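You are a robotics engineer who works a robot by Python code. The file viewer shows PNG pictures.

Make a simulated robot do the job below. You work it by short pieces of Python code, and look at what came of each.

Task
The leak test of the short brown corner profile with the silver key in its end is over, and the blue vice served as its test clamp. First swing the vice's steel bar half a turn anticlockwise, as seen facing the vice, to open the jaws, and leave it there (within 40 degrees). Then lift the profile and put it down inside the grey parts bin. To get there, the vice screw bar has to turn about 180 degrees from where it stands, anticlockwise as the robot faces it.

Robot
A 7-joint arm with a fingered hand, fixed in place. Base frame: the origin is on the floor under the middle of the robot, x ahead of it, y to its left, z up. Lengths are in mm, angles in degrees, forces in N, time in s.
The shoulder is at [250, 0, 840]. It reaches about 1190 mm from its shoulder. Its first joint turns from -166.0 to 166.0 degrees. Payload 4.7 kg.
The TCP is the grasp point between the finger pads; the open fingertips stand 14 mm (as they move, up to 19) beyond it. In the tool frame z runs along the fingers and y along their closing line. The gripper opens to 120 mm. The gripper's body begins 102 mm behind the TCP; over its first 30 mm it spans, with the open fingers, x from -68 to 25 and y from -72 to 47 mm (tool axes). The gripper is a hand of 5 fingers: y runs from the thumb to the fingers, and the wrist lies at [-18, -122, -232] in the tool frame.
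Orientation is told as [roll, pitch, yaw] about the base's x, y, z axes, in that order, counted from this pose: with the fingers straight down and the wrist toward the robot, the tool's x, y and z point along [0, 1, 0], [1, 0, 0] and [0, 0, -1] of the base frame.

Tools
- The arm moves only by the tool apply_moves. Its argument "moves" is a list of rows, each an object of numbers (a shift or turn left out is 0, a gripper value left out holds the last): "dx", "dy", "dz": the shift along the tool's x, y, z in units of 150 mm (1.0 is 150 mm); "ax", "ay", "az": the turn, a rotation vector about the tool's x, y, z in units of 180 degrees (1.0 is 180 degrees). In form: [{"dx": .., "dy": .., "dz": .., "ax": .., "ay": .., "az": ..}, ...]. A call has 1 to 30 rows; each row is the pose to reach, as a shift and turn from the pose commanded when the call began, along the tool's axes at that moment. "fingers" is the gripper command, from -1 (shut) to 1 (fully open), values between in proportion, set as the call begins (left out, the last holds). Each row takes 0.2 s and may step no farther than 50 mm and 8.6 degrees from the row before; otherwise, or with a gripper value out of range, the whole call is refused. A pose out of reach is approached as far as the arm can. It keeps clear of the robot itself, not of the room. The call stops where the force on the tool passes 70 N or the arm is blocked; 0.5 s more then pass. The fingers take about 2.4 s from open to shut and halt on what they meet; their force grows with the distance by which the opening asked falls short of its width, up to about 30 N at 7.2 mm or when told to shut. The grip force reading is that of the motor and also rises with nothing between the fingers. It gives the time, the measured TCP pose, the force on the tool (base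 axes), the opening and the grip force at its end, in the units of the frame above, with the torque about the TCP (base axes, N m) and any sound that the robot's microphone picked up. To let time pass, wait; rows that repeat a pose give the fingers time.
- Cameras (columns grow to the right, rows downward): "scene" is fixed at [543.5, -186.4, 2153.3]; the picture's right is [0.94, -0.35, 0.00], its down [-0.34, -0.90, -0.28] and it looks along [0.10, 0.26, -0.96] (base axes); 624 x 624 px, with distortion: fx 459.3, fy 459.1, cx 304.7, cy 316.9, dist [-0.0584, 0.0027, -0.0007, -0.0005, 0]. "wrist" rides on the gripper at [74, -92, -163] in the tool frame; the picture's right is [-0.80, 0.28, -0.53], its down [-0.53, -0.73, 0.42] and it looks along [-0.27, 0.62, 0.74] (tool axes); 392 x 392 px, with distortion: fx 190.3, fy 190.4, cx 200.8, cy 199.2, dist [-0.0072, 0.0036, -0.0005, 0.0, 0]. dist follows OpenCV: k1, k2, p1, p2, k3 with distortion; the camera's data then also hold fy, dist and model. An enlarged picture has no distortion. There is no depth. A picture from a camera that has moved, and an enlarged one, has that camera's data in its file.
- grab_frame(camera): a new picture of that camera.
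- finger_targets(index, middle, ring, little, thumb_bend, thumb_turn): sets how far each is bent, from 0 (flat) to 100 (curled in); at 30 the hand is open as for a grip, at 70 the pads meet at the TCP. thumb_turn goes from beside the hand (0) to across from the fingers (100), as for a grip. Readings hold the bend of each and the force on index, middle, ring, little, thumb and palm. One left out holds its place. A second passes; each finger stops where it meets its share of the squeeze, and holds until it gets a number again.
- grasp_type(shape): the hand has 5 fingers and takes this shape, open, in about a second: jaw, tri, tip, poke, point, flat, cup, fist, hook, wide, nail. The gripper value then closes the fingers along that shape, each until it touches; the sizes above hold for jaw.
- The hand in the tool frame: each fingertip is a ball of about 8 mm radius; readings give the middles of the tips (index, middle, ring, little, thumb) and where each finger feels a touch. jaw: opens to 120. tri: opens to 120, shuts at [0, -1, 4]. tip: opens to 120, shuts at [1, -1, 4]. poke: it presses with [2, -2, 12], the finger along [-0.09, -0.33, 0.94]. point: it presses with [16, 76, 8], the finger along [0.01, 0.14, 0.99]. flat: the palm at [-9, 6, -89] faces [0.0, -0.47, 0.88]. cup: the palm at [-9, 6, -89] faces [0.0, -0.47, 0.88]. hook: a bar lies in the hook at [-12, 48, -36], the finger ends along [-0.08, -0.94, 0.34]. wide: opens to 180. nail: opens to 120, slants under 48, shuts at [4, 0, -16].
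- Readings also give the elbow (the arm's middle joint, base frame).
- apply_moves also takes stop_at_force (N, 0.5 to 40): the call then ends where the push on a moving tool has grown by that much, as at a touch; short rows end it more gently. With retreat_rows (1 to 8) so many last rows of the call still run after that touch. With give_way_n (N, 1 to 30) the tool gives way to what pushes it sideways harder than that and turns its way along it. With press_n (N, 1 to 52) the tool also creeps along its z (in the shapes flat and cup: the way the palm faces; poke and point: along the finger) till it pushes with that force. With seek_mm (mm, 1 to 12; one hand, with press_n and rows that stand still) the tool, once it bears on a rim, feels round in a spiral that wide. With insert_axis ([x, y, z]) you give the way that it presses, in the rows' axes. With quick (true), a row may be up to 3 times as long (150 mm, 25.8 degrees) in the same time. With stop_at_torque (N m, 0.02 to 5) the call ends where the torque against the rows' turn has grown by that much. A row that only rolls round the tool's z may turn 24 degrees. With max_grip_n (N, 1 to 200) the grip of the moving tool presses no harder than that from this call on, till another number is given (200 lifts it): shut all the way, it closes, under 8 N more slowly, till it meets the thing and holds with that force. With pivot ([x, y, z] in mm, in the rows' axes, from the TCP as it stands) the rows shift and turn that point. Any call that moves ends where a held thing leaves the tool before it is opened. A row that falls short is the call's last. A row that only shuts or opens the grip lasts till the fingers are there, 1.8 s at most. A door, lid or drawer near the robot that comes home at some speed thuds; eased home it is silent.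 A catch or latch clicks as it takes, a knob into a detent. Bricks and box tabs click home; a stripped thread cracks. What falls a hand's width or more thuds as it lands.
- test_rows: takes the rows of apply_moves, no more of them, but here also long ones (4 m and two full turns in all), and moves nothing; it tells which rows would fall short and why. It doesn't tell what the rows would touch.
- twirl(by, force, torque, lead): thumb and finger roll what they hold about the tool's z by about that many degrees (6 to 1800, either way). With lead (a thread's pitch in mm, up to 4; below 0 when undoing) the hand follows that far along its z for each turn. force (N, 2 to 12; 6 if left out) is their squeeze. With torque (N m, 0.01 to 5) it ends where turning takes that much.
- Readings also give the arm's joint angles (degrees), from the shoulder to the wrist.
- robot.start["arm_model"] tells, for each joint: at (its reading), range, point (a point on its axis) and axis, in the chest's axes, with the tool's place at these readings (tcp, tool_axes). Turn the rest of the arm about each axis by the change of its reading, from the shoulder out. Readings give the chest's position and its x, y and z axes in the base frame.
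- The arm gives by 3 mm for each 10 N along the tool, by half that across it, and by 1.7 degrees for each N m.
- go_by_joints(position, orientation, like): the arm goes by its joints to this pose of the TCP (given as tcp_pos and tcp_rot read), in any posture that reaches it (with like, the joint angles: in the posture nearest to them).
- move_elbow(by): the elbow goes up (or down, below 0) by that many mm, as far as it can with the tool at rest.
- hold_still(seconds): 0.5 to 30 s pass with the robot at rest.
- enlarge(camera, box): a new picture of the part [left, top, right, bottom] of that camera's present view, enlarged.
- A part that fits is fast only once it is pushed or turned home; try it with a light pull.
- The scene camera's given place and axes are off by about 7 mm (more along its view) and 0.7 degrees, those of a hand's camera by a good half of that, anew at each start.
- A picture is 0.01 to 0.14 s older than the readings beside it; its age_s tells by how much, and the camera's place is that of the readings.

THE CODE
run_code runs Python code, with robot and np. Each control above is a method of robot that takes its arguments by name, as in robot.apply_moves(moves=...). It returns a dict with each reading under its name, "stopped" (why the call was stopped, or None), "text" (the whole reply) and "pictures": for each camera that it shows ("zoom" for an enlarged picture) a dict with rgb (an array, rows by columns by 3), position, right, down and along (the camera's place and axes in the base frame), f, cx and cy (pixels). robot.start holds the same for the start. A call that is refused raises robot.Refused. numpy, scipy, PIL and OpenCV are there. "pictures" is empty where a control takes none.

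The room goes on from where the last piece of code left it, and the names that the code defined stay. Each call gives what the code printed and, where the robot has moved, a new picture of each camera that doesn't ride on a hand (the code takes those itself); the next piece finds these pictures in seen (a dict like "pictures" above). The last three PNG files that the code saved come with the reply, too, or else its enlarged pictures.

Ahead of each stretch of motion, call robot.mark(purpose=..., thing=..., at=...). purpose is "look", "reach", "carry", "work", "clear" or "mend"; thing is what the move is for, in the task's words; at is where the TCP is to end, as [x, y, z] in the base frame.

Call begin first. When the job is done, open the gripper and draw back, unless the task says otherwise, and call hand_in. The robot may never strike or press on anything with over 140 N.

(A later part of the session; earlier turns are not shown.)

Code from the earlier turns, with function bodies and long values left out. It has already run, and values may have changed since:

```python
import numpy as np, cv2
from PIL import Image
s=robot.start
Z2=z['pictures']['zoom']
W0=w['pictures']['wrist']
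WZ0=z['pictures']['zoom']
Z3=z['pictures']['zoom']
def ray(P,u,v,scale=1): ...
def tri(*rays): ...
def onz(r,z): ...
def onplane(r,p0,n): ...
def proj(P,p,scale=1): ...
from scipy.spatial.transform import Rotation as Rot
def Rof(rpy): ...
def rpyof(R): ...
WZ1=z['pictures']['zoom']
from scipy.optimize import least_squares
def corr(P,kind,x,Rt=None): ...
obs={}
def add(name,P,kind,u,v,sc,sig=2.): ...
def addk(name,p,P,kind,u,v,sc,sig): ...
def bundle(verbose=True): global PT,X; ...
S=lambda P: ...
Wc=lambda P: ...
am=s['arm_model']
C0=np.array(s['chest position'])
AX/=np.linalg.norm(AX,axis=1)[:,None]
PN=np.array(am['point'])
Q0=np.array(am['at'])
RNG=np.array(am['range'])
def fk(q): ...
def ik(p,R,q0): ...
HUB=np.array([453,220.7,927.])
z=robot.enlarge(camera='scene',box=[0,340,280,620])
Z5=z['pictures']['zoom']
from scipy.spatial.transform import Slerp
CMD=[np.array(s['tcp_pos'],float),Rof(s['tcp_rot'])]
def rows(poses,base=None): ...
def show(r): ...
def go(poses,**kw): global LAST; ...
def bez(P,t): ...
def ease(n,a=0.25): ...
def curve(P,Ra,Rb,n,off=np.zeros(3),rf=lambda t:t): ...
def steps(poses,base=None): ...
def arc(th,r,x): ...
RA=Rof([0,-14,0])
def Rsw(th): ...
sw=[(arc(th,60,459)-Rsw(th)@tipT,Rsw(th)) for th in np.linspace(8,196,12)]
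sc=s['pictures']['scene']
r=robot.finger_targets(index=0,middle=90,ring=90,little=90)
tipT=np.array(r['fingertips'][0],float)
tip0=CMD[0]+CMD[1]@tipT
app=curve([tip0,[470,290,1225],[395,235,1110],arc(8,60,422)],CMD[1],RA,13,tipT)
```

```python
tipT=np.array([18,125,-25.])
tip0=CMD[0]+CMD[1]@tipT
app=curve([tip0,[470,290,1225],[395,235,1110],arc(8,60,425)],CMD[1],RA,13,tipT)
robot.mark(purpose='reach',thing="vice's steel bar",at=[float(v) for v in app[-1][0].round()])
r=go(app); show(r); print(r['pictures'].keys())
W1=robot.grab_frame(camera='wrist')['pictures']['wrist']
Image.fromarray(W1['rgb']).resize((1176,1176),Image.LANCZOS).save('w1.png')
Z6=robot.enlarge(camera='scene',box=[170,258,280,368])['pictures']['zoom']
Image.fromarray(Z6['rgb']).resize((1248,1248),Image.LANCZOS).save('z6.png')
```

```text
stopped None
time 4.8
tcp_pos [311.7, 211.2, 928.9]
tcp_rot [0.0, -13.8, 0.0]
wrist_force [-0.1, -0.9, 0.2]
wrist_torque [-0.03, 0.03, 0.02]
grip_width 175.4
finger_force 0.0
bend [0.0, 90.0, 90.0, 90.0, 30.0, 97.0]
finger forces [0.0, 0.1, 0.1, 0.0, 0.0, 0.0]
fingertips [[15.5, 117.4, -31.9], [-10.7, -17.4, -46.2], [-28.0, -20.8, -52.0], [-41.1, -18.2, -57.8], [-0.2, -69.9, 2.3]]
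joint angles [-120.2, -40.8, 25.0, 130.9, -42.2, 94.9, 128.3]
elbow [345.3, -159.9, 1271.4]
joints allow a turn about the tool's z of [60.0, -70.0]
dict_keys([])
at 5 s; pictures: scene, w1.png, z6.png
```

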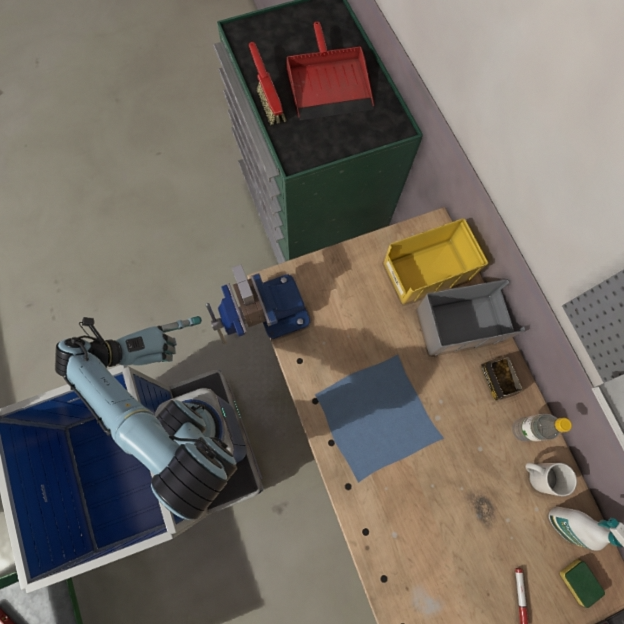

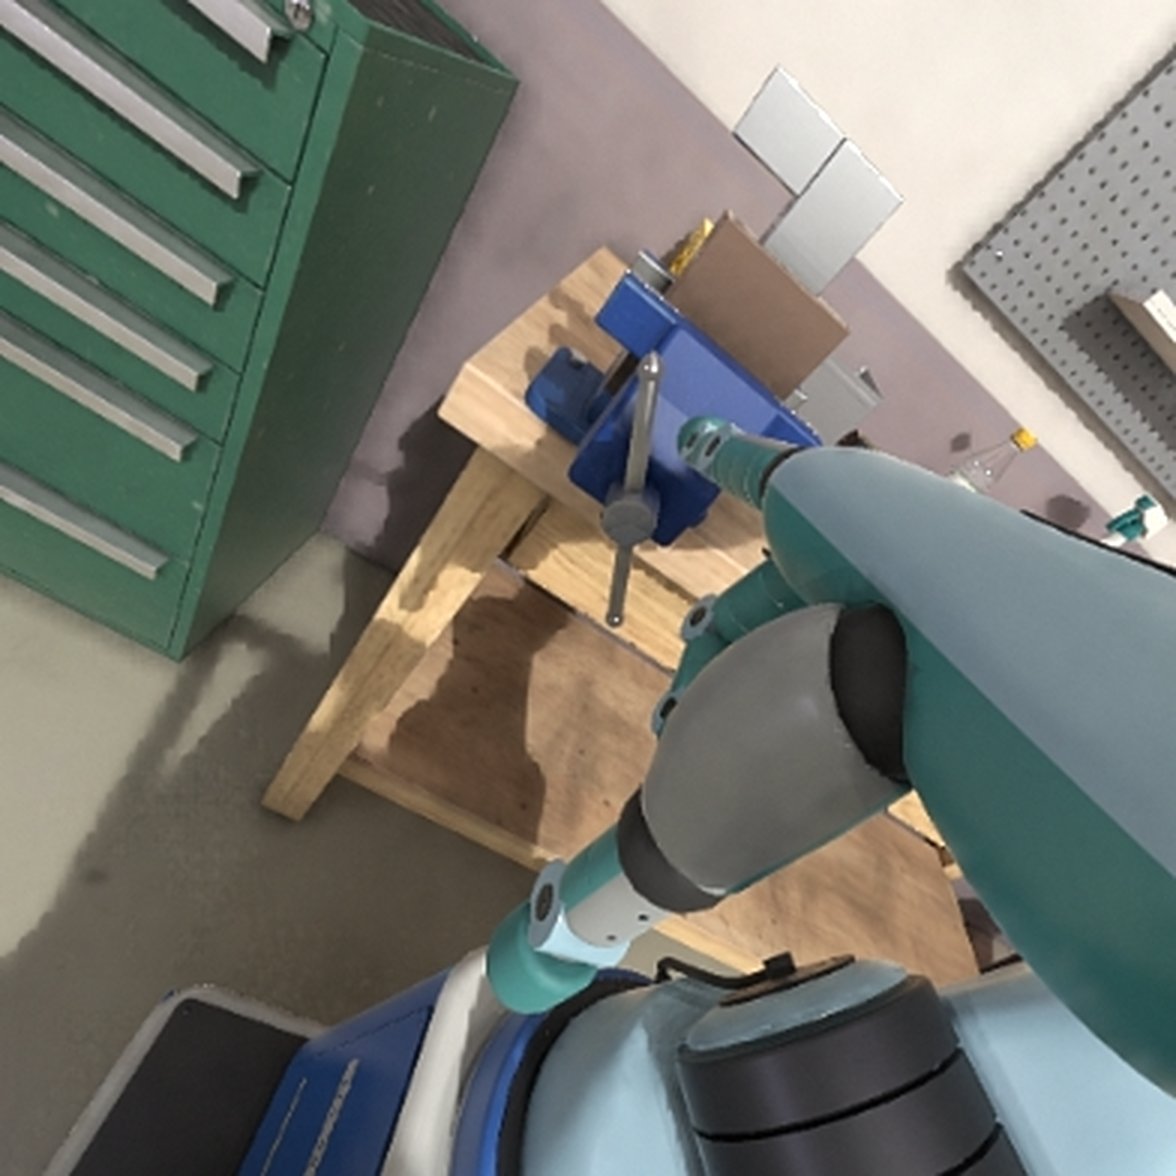

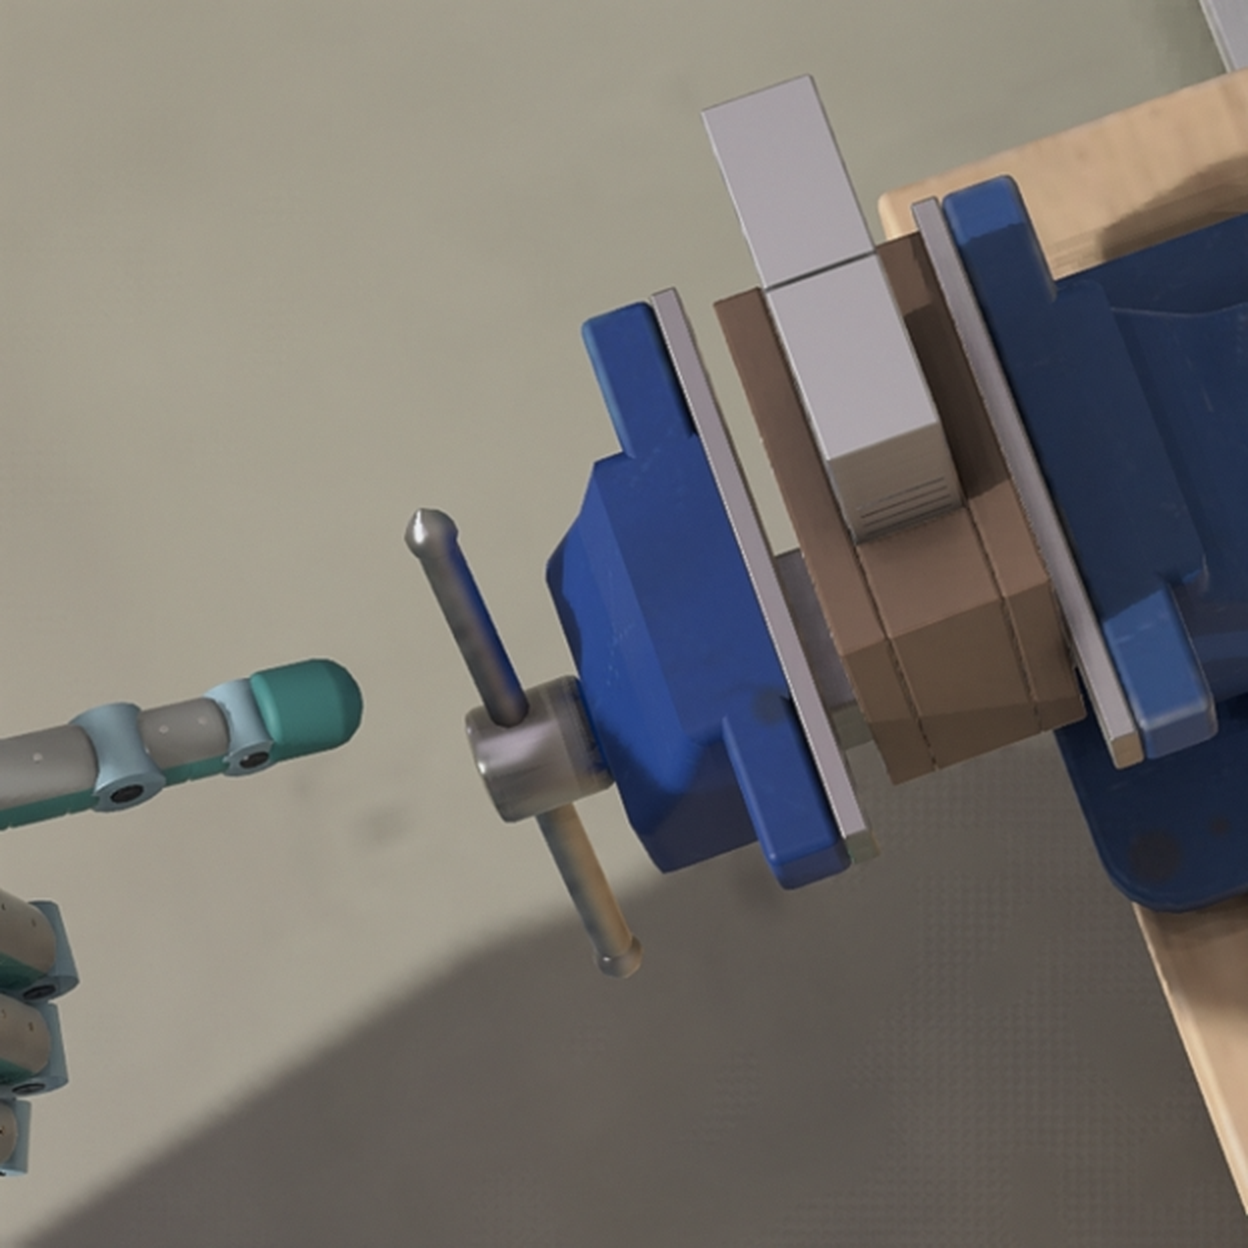

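```python
R1=r
WZ2=robot.enlarge(camera='wrist',box=[160,105,270,215])['pictures']['zoom']
Image.fromarray(WZ2['rgb']).resize((1176,1176),Image.LANCZOS).save('a.png')
WZ3=robot.enlarge(camera='wrist',box=[190,15,320,145])['pictures']['zoom']
Image.fromarray(WZ3['rgb']).resize((1176,1176),Image.LANCZOS).save('b.png')
```

```text
at 5 s; pictures: a.png, b.png
```

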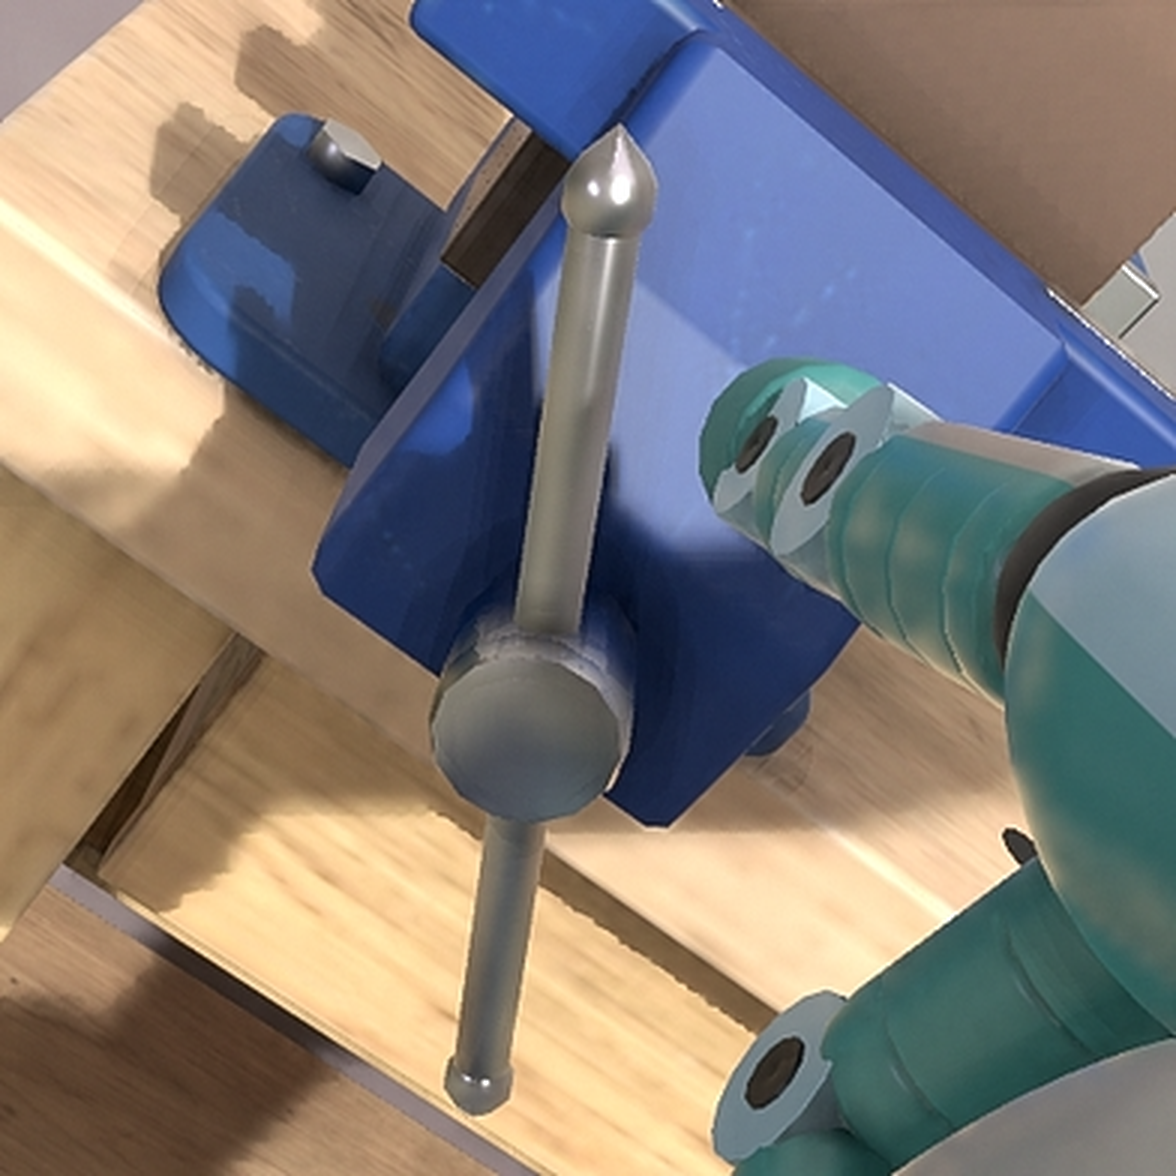

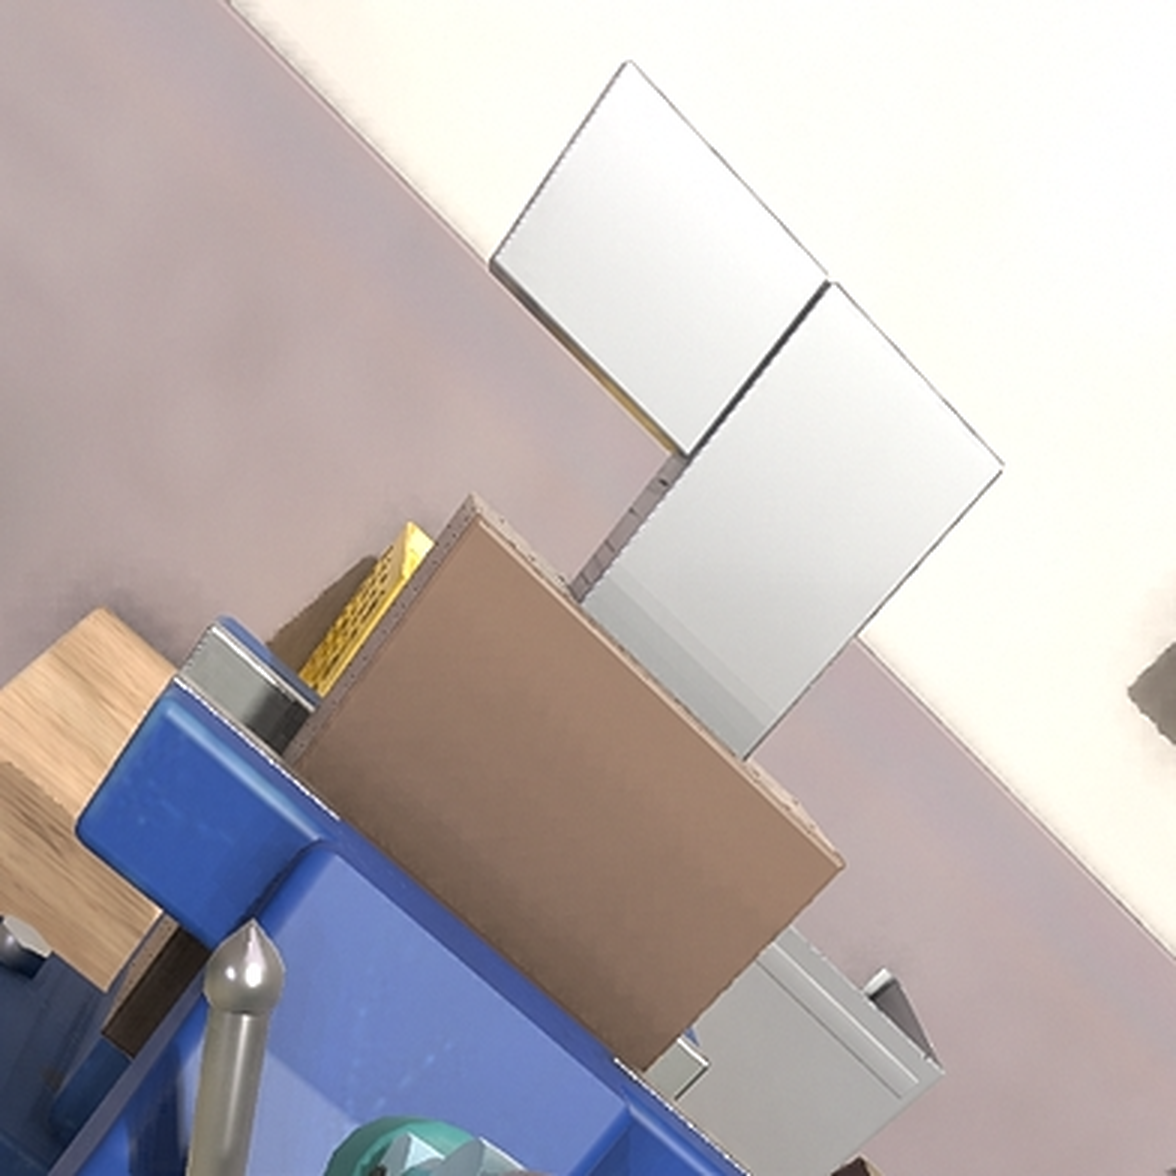

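```python
add('ball',WZ2,'w',609,198,3,3)
add('ball2',WZ2,'w',478,1086,3,3); add('ball2',Z3,'s',338,1166,2,3)
add('key-+',WZ3,'w',628,62,3,3); add('key-seam',WZ3,'w',831,281,3,3)
add('key--',WZ3,'w',1003,465,3,3); add('key--',Z3,'s',596,561,2,3)
add('br-+',WZ3,'w',478,515,3,4); add('br-+',Z3,'s',456,371,2,3)
add('br--',WZ3,'w',845,865,3,3); add('br--',Z3,'s',611,800,2,3)
add('mj-',WZ3,'w',174,679,3,5); add('fj-',WZ3,'w',212,627,3,5)
add('bolt',WZ2,'w',352,143,3,4)
obs.pop('bench')
tp=np.array(R1['tcp_pos']);Rt=Rof(R1['tcp_rot']); it=tp+Rt@np.array(R1['fingertips'][0]); print(it)
addk('ix1',it,Z6,'s',320,702,2,5); add('ix1',WZ2,'w',768,428,3,10)
bundle()
print('hub',(PT['ball']+PT['ball2'])/2,'half',np.linalg.norm(PT['ball']-PT['ball2'])/2,'ang',np.degrees(np.arctan2(*(PT['ball']-PT['ball2'])[1:])))
print('hubface',onplane(ray(Wc(WZ2),526,737,3),[442,0,0],[1,0,0]))
for n,uv in {'bodyLL':(315,580),'bodyLR':(655,828)}.items(): print(n,onplane(ray(Wc(WZ2),*uv,3),[472,0,0],[1,0,0]))
print('brown bottom',onplane(ray(Wc(WZ2),441,260,3),[0,PT['br-+'][1],0],[0,1,0]))
print('brown bottom-',onplane(ray(S(Z3),675,960,2),[0,PT['br--'][1],0],[0,1,0]),onplane(ray(S(Z3),909,877,2),[0,PT['br--'][1],0],[0,1,0]))
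print('brown top +x-y',onz(ray(S(Z3),866,711,2),PT['br--'][2]))
print('key under',onplane(ray(Wc(WZ3),495,262,3),PT['key-+'],[1,0,0]))
print('wz0 brown',onz(ray(Wc(WZ0),346,336,2),PT['br-+'][2]))
```

```text
[418.1 226.7 987.9]
[1.85, -5.01, -0.72, 0.03, 0.78, -0.11, -1.72, -0.57, 2.26, 0.13, -0.06, -0.41] 7.75024202504108
key++ [ 572.4  284.3 1105. ] [[-0.0, 0.0], [-0.0, -0.0]]
key-+ [ 547.6  284.4 1105.1] [[0.0, 0.0], [1.0, 1.0], [-1.0, -1.0]]
key-seam [ 547.5  239.8 1105.4] [[0.0, 0.0], [-0.0, -0.0], [-0.0, -1.0]]
key+seam [ 571.9  240.  1104.5] [[-0.0, 0.0], [-0.0, -1.0]]
bolt [677.4 285.4 900.3] [[0.0, -0.0], [1.0, 1.0], [-1.0, 0.0]]
ball [454.1 255.8 990. ] [[-0.0, 0.0], [-1.0, -0.0], [0.0, 0.0]]
mj- [ 521.8  289.5 1003. ] [[0.0, 1.0], [3.0, 1.0], [-1.0, -1.0]]
mj+ [ 527.4  288.9 1003.5] [[0.0, -0.0], [-0.0, 0.0]]
fj- [ 586.7  289.4 1003.2] [[-0.0, 1.0], [2.0, 0.0], [-1.0, -0.0]]
th0 [ 453.4  306.4 1192.6] [[6.0, -11.0]]
li0 [ 589.   254.8 1218. ] [[-11.0, -5.0]]
ix0 [ 590.9  313.1 1191.1] [[4.0, -2.0]]
mi0 [ 590.7  293.  1189.9] [[3.0, -1.0]]
ri0 [ 592.   272.6 1194.6] [[4.0, 0.0]]
ball2 [454.3 179.9 859.1] [[-1.0, -2.0], [-0.0, 2.0]]
key-- [ 547.6  198.7 1105.7] [[1.0, 1.0], [-0.0, -1.0]]
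br-+ [ 535.2  263.  1050.5] [[1.0, 1.0], [-0.0, -1.0]]
br-- [ 535.5  174.1 1051. ] [[0.0, 0.0], [-0.0, -0.0]]
ix1 [418.1 226.7 987.9] [[3.0, -4.0], [-4.0, 32.0]]
hub [454.2 217.8 924.6] half 75.6481450617983 ang 30.14142905242095
hubface [442.  219.  926.6]
bodyLL [472.  253.5 911.1]
bodyLR [472.  184.1 910.9]
brown bottom [530.6 263.  943.2]
brown bottom- [535.6 174.1 940.1] [584.6 174.1 939.5]
brown top +x-y [ 584.3  173.8 1051. ]
key under [ 547.6  283.8 1076.5]
wz0 brown [ 546.2  263.5 1050.5]
at 5 s; pictures: none, as the robot has not moved
```

```python
HUB=np.array([454,218.3,925.]); tipT=np.array(R1['fingertips'][0],float)
def sp(th,x=463,rad=60): R=Rsw(th); return (arc(th,rad,x)-R@tipT,R)
ins=[sp(7,426),sp(6,440),sp(6,453),sp(7,461),sp(10,463)]
robot.mark(purpose='reach',thing="vice's steel bar",at=[float(v) for v in ins[-1][0].round()])
r=go(ins); print(r['stopped'],r['wrist_force'],r['finger forces'])
if not r['stopped'] and np.linalg.norm(r['wrist_force'])<4:
    sw=[sp(th) for th in (14,18,23,29,35,41,45)]
    robot.mark(purpose='work',thing="vice's steel bar",at=[float(v) for v in sw[-1][0].round()])
    r=go(sw); show(r)
def look():
    global WA,ZA
    WA=robot.enlarge(camera='wrist',box=[130,70,310,250])['pictures']['zoom']
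    Image.fromarray(WA['rgb']).resize((784,784),Image.LANCZOS).save('a.png')
    ZA=robot.enlarge(camera='scene',box=[170,258,280,368])['pictures']['zoom']
    Image.fromarray(ZA['rgb']).save('b.png')
look()
```

```text
None [0.5, -0.1, 0.6] [0.0, 0.0, 0.1, 0.0, 0.0, 0.0]
stopped None
time 8.3
tcp_pos [357.7, 248.8, 907.8]
tcp_rot [0.1, -14.5, -1.3]
wrist_force [-0.2, 0.3, -0.1]
wrist_torque [0.02, -0.01, 0.01]
grip_width 178.9
finger_force 0.0
bend [0.0, 90.0, 90.0, 90.0, 30.0, 97.0]
finger forces [0.0, 0.1, 0.0, 0.0, 0.0, 0.1]
fingertips [[12.4, 120.8, -36.8], [-10.7, -17.4, -46.2], [-28.0, -20.8, -52.0], [-41.1, -18.2, -57.8], [-0.2, -69.9, 2.3]]
joint angles [-106.6, -38.0, 27.6, 130.1, -48.5, 84.2, 123.9]
elbow [293.3, -145.4, 1279.9]
joints allow a turn about the tool's z of [70.0, -60.0]
at 8 s; pictures: scene, a.png, b.png
```

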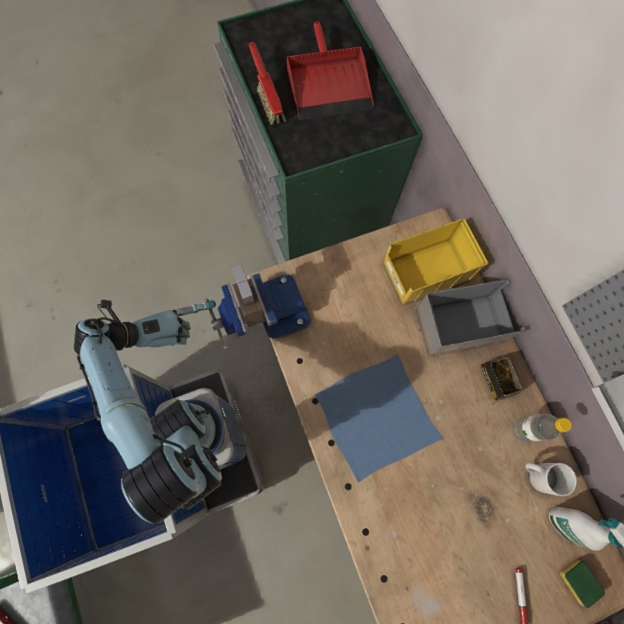

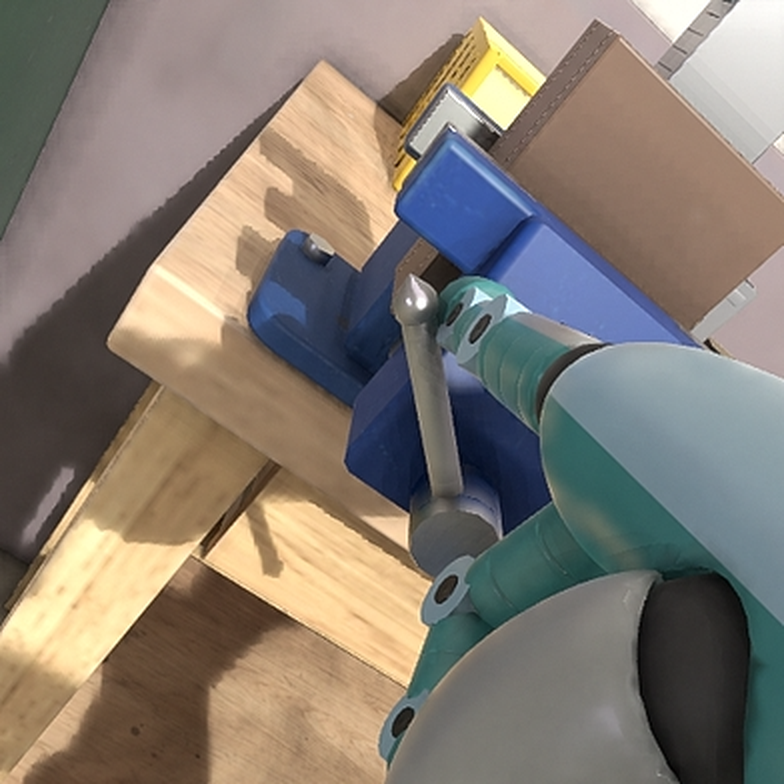

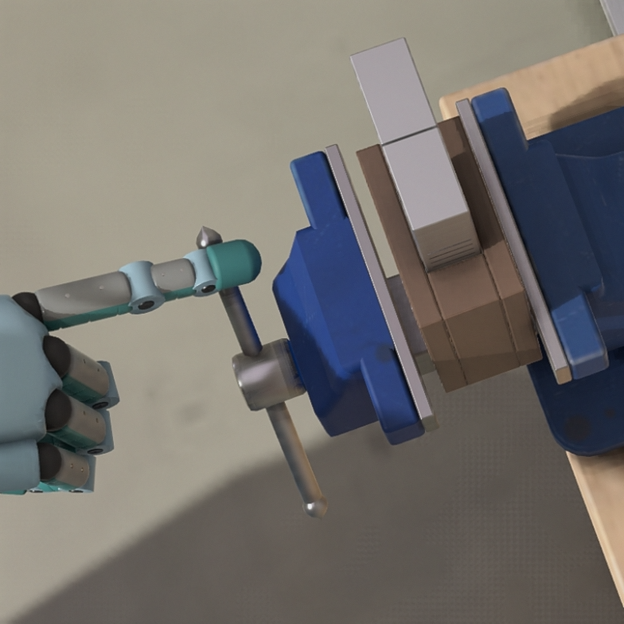

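```python
def ang(p): return np.degrees(np.arctan2(p[1]-HUB[1],p[2]-HUB[2]))%360, np.hypot(p[1]-HUB[1],p[2]-HUB[2])
def tipnow(r,i=0): return np.array(r['tcp_pos'])+Rof(r['tcp_rot'])@np.array(r['fingertips'][i])
b=onplane(ray(Wc(WA),415,301,2),[453.5,0,0],[1,0,0]); print(b,ang(b))
b=onplane(ray(S(ZA),315,508,1),[453.5,0,0],[1,0,0]); print(b,ang(b))
t=tipnow(r); print(t,ang(t))
print(r['text'])
```

```text
[453.5 276.7 975.1] (np.float64(49.359360421072715), np.float64(76.93872825498362))
[453.5 159.5 873.3] (np.float64(228.65281934636084), np.float64(78.33518369769769))
[465.7 258.7 973.7] (np.float64(39.67306207207599), np.float64(63.26445288215991))
time: 8.3
tcp_pos: [357.7, 248.8, 907.8]
tcp_rot: [0.1, -14.5, -1.3]
wrist_force: [-0.2, 0.3, -0.1]
wrist_torque: [0.02, -0.01, 0.01]
grip_width: 178.9
finger_force: 0.0
shape: fingers
bend: [0.0, 90.0, 90.0, 90.0, 30.0, 97.0]
finger forces: [0.0, 0.1, 0.0, 0.0, 0.0, 0.1]
fingertips: [[12.4, 120.8, -36.8], [-10.7, -17.4, -46.2], [-28.0, -20.8, -52.0], [-41.1, -18.2, -57.8], [-0.2, -69.9, 2.3]]
joint angles: [-106.6, -38.0, 27.6, 130.1, -48.5, 84.2, 123.9]
elbow: [293.3, -145.4, 1279.9]
joints allow a turn about the tool's z of: [70.0, -60.0]
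chest position: [251.0, -0.3, 840.2]
chest axes: [[1.0, 0.0001, -0.0001], [-0.0001, 1.0, 0.0], [0.0001, 0.0, 1.0]]
at 8 s; pictures: none, as the robot has not moved
```

```python
ths=45+(203-45)*ease(20,0.2)
sw=[sp(th,462) for th in ths]
print(steps(sw))
robot.mark(purpose='work',thing="vice's steel bar",at=[float(v) for v in sw[-1][0].round()])
r=go(sw); show(r); t=tipnow(r); print(t,ang(t))
look()
```

```text
(np.float64(10.738556919500043), np.float64(0.8615751061165784))
stopped None
time 13.0
tcp_pos [358.8, 207.4, 802.8]
tcp_rot [-0.1, -18.0, -14.9]
wrist_force [1.1, -0.6, 0.3]
wrist_torque [0.02, 0.03, 0.03]
grip_width 171.8
finger_force 0.3
bend [0.0, 90.0, 90.0, 90.0, 30.0, 97.0]
finger forces [0.1, 0.1, 0.0, 0.0, 0.0, 0.0]
fingertips [[14.9, 113.7, -29.7], [-10.7, -17.4, -46.2], [-28.0, -20.8, -52.0], [-41.1, -18.2, -57.8], [-0.2, -69.9, 2.3]]
joint angles [-108.0, -32.8, 38.2, 133.3, -43.9, 82.1, 146.1]
elbow [268.6, -64.2, 1283.7]
joints allow a turn about the tool's z of [50.0, -80.0]
[458.3 196.4 866.2] (np.float64(200.41247967265952), np.float64(62.785729118168256))
at 13 s; pictures: scene, a.png, b.png
```

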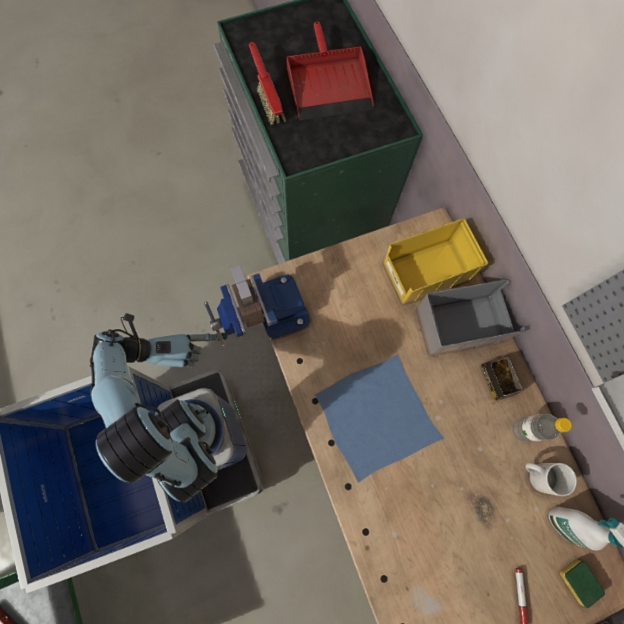

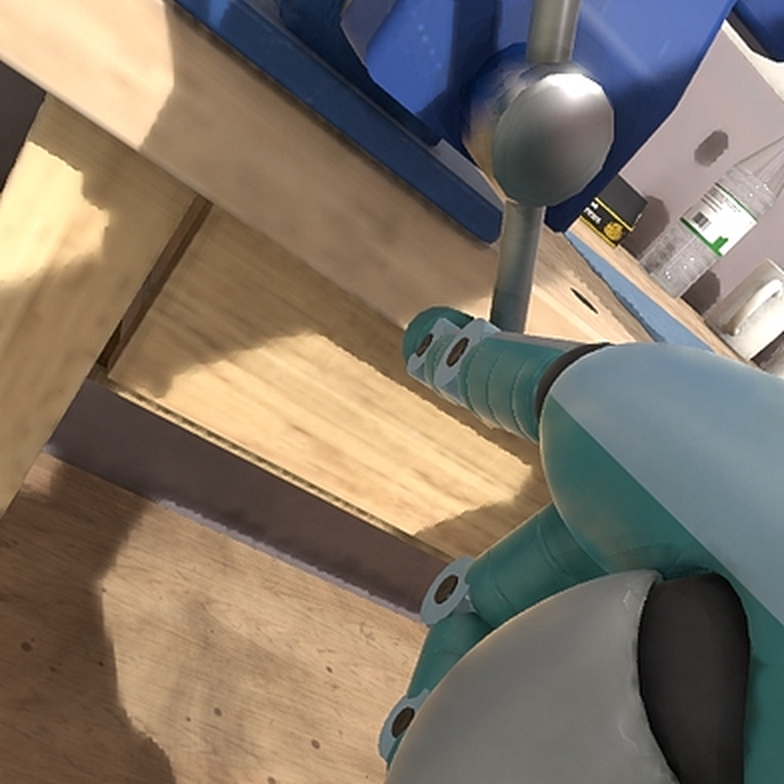

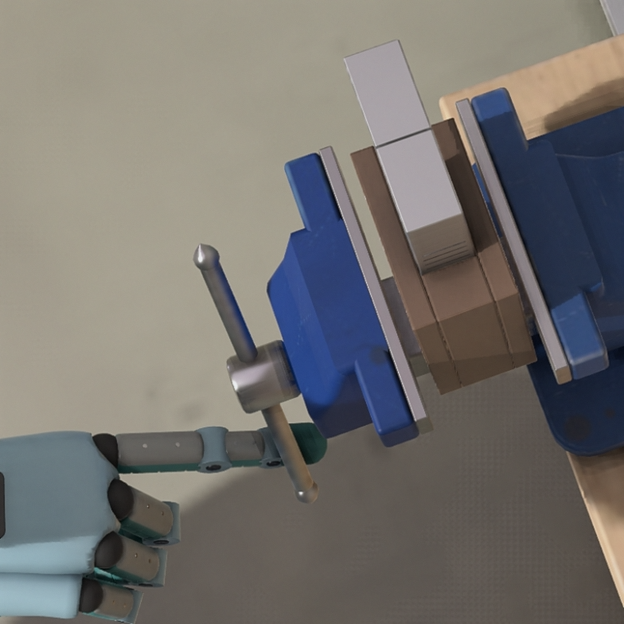

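```python
R2=r
for uv in [(206,258),(307,493)]:
    b=onplane(ray(S(ZA),*uv,1),[451,0,0],[1,0,0]); print(b,ang(b))
for n,uv,z in [('br-+',(351,152),1051),('br--',(417,328),1051),('br+-',(522,291),1051),('key-+',(345,58),1105),('key++',(399,40),1105),('mj-',(320,149),1003)]:
    print(n,onz(ray(S(ZA),*uv,1),z))
print('binNR',tri(ray(S(Z2),183,427),ray(Wc(WZ3),943,1072,3)))
print('binFR',tri(ray(S(Z2),552,345),ray(Wc(WZ3),885,970,3)))
print('bench corner',tri(ray(S(Z3),660,240,2),ray(Wc(W1),466,362,3)))
print('bench far corner',tri(ray(S(sc),443,208),ray(Wc(W1),606,247,3),ray(Wc(W0),404,239,2)))
Z7=robot.enlarge(camera='scene',box=[410,255,535,380])['pictures']['zoom']
Image.fromarray(Z7['rgb']).resize((1248,1248),Image.LANCZOS).save('a.png')
W2=robot.grab_frame(camera='wrist')['pictures']['wrist']
Image.fromarray(W2['rgb']).resize((1176,1176),Image.LANCZOS).save('b.png')
```

```text
[451.  262.9 985.9] (np.float64(36.24680312251859), np.float64(75.48782166544123))
[451.  172.5 858. ] (np.float64(214.3841489617166), np.float64(81.14543420738147))
br-+ [ 532.8  263.4 1051. ]
br-- [ 534.1  174.  1051. ]
br+- [ 583.4  173.8 1051. ]
key-+ [ 544.7  284.  1105. ]
key++ [ 569.4  283.8 1105. ]
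mj- [ 519.   289.4 1003. ]
binNR (array([ 986.5,  -69.9, 1004. ]), [0.1, 0.1])
binFR (array([1218. , -103.6, 1003.2]), [0.8, 0.8])
bench corner (array([584. , 346.5, 877.6]), [0.7, 0.7])
bench far corner (array([1233.9,  345.1,  877.2]), [1.7, 2.1, 2.6])
at 13 s; pictures: a.png, b.png
```

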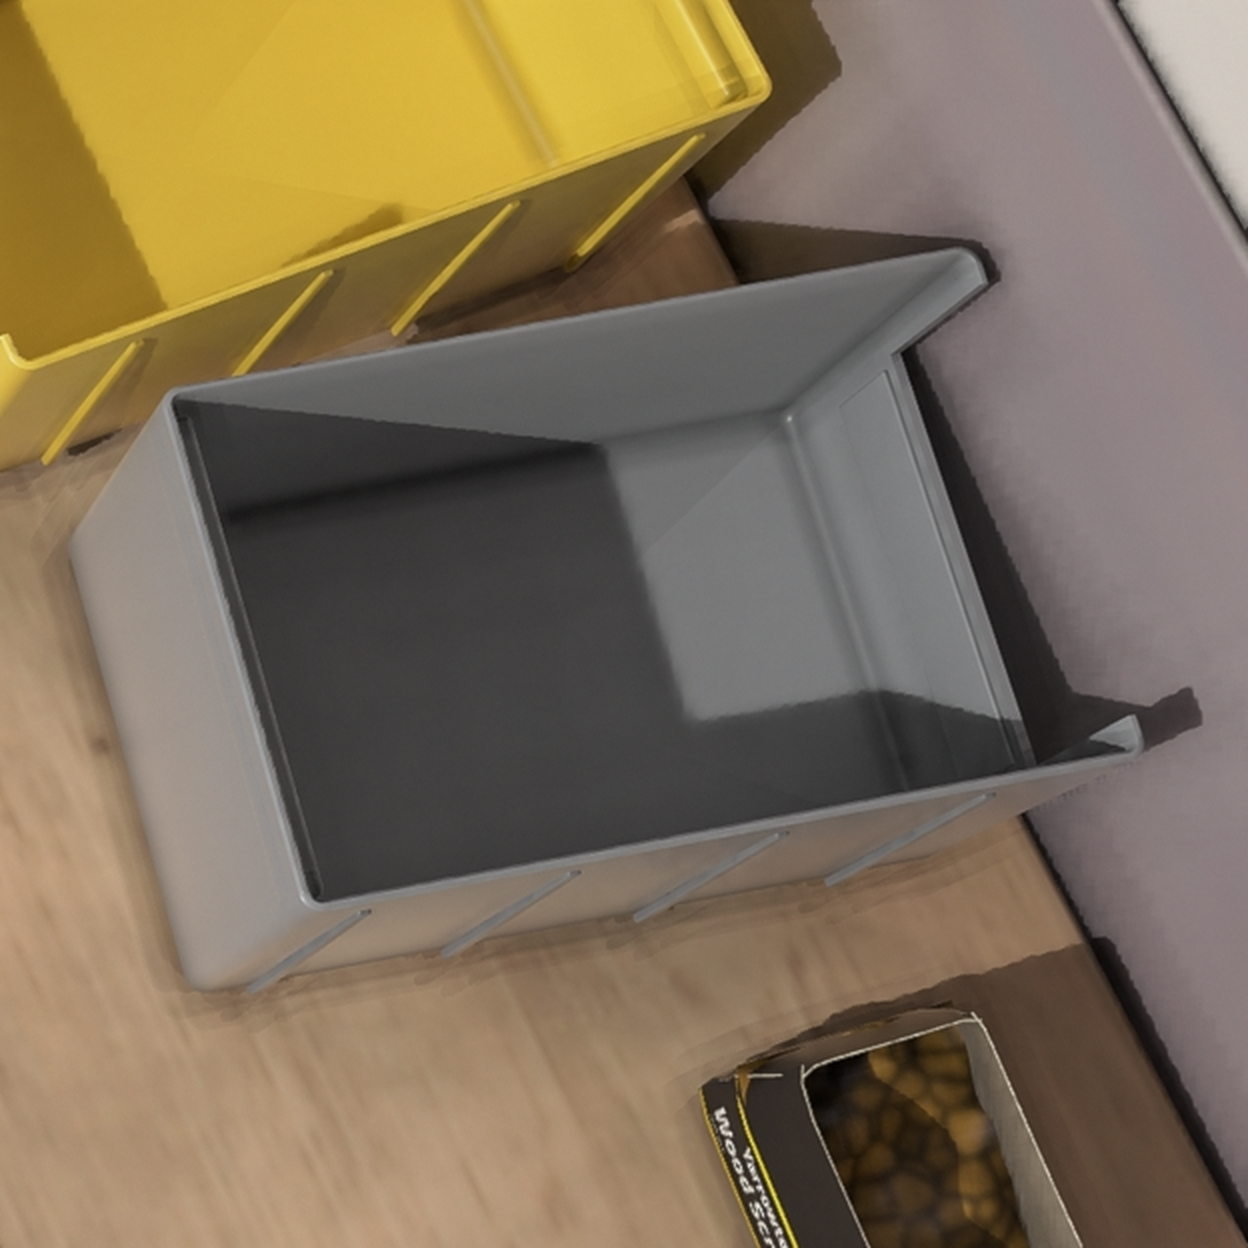

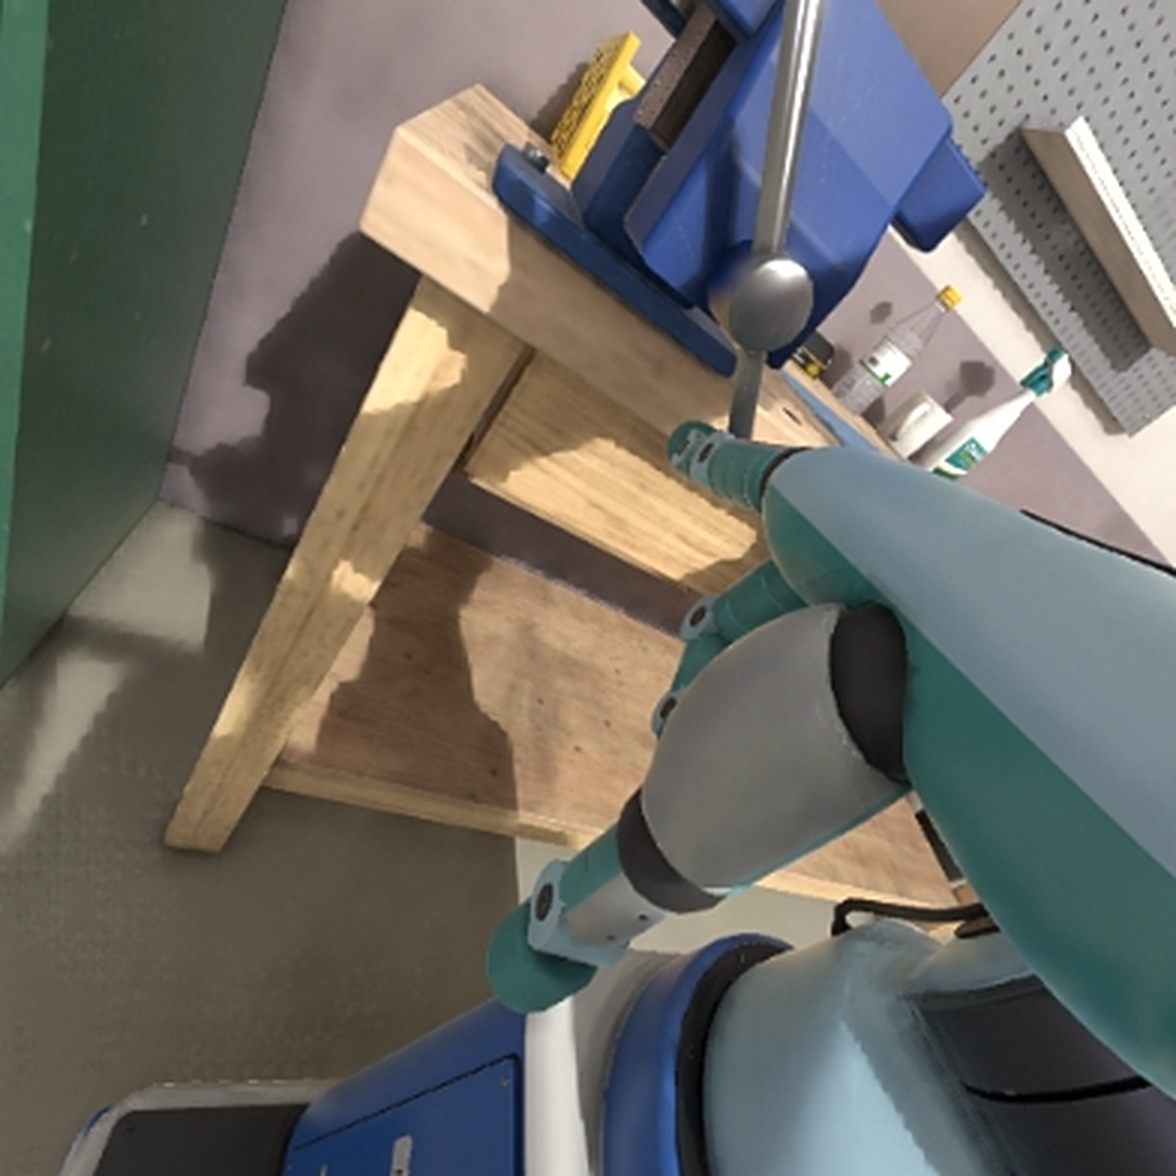

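```python
rim={n:onz(ray(S(Z7),*uv,2),1004) for n,uv in {'NL':(170,392),'NR':(308,908),'FL':(972,250),'FR':(1140,752)}.items()}
print(rim)
print({n:onz(ray(S(Z7),*uv,2),880) for n,uv in {'bNL':(68,550),'bNR':(192,988),'inFL':(790,418),'ribR1':(250,990),'ribR4':(828,885)}.items()})
d=rim['FR']-rim['NR']+rim['FL']-rim['NL']; BY=np.degrees(np.arctan2(d[1],d[0])); print('yaw',BY,'centre',np.mean(list(rim.values()),axis=0))
# thumb silhouette in tool frame (plane x=0)
tp0=np.array(s['tcp_pos']);Rt0=Rof(s['tcp_rot'])
for uv in [(900,270),(750,315),(650,380),(550,500),(485,660),(430,760),(975,460),(1020,690),(660,895),(550,800)]:
    o,dd=ray(Wc(WZ1),*uv,3); print(uv,onplane((Rt0.T@(o-tp0),Rt0.T@dd),[0,0,0],[1,0,0]))
from scipy.interpolate import CubicSpline
def spline(W,Ra,Rb,n,a=0.2,rf=lambda t:t):
    W=np.array(W,float); c=np.r_[0,np.cumsum(np.linalg.norm(np.diff(W,axis=0),axis=1)**0.75)]
    cs=CubicSpline(c,W,bc_type='natural'); T=np.linspace(0,c[-1],800); B=cs(T)
    L=np.r_[0,np.cumsum(np.linalg.norm(np.diff(B,axis=0),axis=1))]; L/=L[-1]
    sl=Slerp([0,1],Rot.from_matrix([Ra,Rb]))
    return [(cs(np.interp(min(e,1),L,T)),sl(float(np.clip(rf(e),0,1))).as_matrix()) for e in ease(n,a)]
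RG=Rof([0,0,0])
up=spline([CMD[0],CMD[0]+[-14,9,-2],[318,222,825],[335,226,950],[400,228,1080],[475,228,1152],[532,228,1158],[556,228,1120],[558,228,1072]],CMD[1],RG,22,0.18,lambda t:(t-0.07)/0.68)
print(steps(up))
for p,R in up: print(p,rpyof(R))
print(robot.test_rows(moves=rows(up+[(np.array([558,228,1033.]),RG),(np.array([558,228,1130.]),RG),(np.array([1095,-12,1130.]),Rof([0,0,BY])),(np.array([1095,-12,972.]),Rof([0,0,BY]))]))['text'])
```

```text
{'NL': array([1012.8,   75. , 1004. ]), 'NR': array([ 985.3,  -69.6, 1004. ]), 'FL': array([1240.2,   34.3, 1004. ]), 'FR': array([1214.2, -110. , 1004. ])}
{'bNL': array([1012.6,   67.9,  880. ]), 'bNR': array([990.2, -67. , 880. ]), 'inFL': array([1236.7,   28.7,  880. ]), 'ribR1': array([1005.9,  -73.6,  880. ]), 'ribR4': array([1179.7, -105.4,  880. ])}
yaw -10.075436720738105 centre [1113.1  -17.6 1004. ]
(900, 270) [  0.    1.4 -92.8]
(750, 315) [  0.    6.4 -71.2]
(650, 380) [  0.    4.2 -54.4]
(550, 500) [  0.   -8.4 -38.1]
(485, 660) [  0.  -29.6 -32.3]
(430, 760) [  0.  -41.2 -25.7]
(975, 460) [   0.   -25.2 -101.5]
(1020, 690) [   0.   -46.2 -105. ]
(660, 895) [  0.  -58.7 -70.3]
(550, 800) [  0.  -48.7 -51.7]
(np.float64(30.7484631612166), np.float64(1.794147435253218))
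[352.9 211.1 801.3] [  0. -18. -15.]
[338.7 217.8 803.6] [  0. -18. -15.]
[321.4 221.5 819.4] [ -0.  -17.7 -14.7]
[311.6 223.5 848.1] [ -0.2 -16.3 -13.5]
[313.3 224.6 878.7] [ -0.3 -14.9 -12.3]
[320.5 225.3 908.6] [ -0.5 -13.5 -11.2]
[330.3 225.8 937.7] [ -0.5 -12.1 -10. ]
[341.5 226.3 966.4] [ -0.6 -10.8  -8.9]
[353.4 226.8 994.7] [-0.6 -9.4 -7.7]
[ 366.5  227.3 1022.5] [-0.6 -8.  -6.6]
[ 381.   227.7 1049.6] [-0.6 -6.6 -5.4]
[ 397.2  228.  1075.8] [-0.5 -5.2 -4.3]
[ 415.2  228.1 1100.7] [-0.4 -3.8 -3.2]
[ 435.7  228.1 1123.6] [-0.3 -2.5 -2. ]
[ 459.5  228.  1143. ] [-0.1 -1.1 -0.9]
[ 486.7  228.  1157. ] [-0.  0.  0.]
[ 516.9  228.  1162.1] [-0.  0.  0.]
[ 543.2  228.  1148.3] [-0.  0.  0.]
[ 555.9  228.  1120.5] [-0.  0.  0.]
[ 558.7  228.  1096.7] [-0.  0.  0.]
[ 558.4  228.  1080.5] [-0.  0.  0.]
[ 558.  228. 1072.] [-0.  0.  0.]
every row is in reach
fingertips at the last pose, as now bent (base frame): [[1210.0, -17.0, 1002.0], [1076.0, -20.0, 1019.0], [1070.0, -36.0, 1025.0], [1070.0, -49.0, 1031.0], [1027.0, 0.0, 971.0]]
at 13 s; pictures: scene
```

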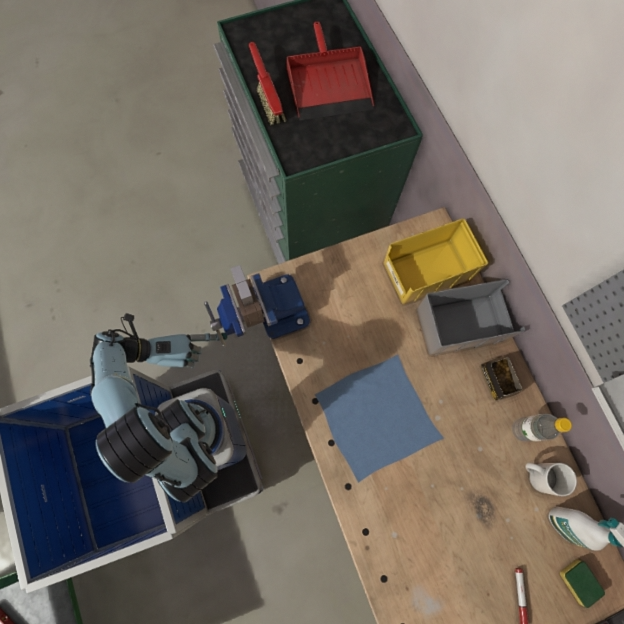

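```python
robot.mark(purpose='reach',thing='brown corner profile',at=[558,228,1072])
r=go(up,fingers=0.55); show(r); print(r['shape'])
R3=r
W3=robot.grab_frame(camera='wrist')['pictures']['wrist']
Image.fromarray(W3['rgb']).resize((1176,1176),Image.LANCZOS).save('a.png')
Z8=robot.enlarge(camera='scene',box=[170,238,290,358])['pictures']['zoom']
Image.fromarray(Z8['rgb']).resize((1248,1248),Image.LANCZOS).save('b.png')
```

```text
stopped None
time 18.0
tcp_pos [557.1, 228.1, 1073.3]
tcp_rot [0.2, 0.0, 0.0]
wrist_force [0.3, -0.2, 0.5]
wrist_torque [0.01, 0.0, -0.01]
grip_width 94.9
finger_force 0.0
bend [39.0, 39.0, 39.0, 40.0, 38.0, 98.0]
finger forces [0.0, 0.0, 0.1, 0.1, 0.1, 0.0]
fingertips [[7.7, 55.2, 5.1], [-12.7, 55.2, 5.9], [-32.6, 55.0, 0.3], [-50.9, 55.4, -15.5], [0.4, -55.9, 3.6]]
joint angles [-48.6, -31.8, 15.7, 110.2, -30.4, 62.9, 57.3]
elbow [146.7, -115.7, 1293.0]
joints allow a turn about the tool's z of [110.0, -180.0]
jaw
at 18 s; pictures: scene, a.png, b.png
```

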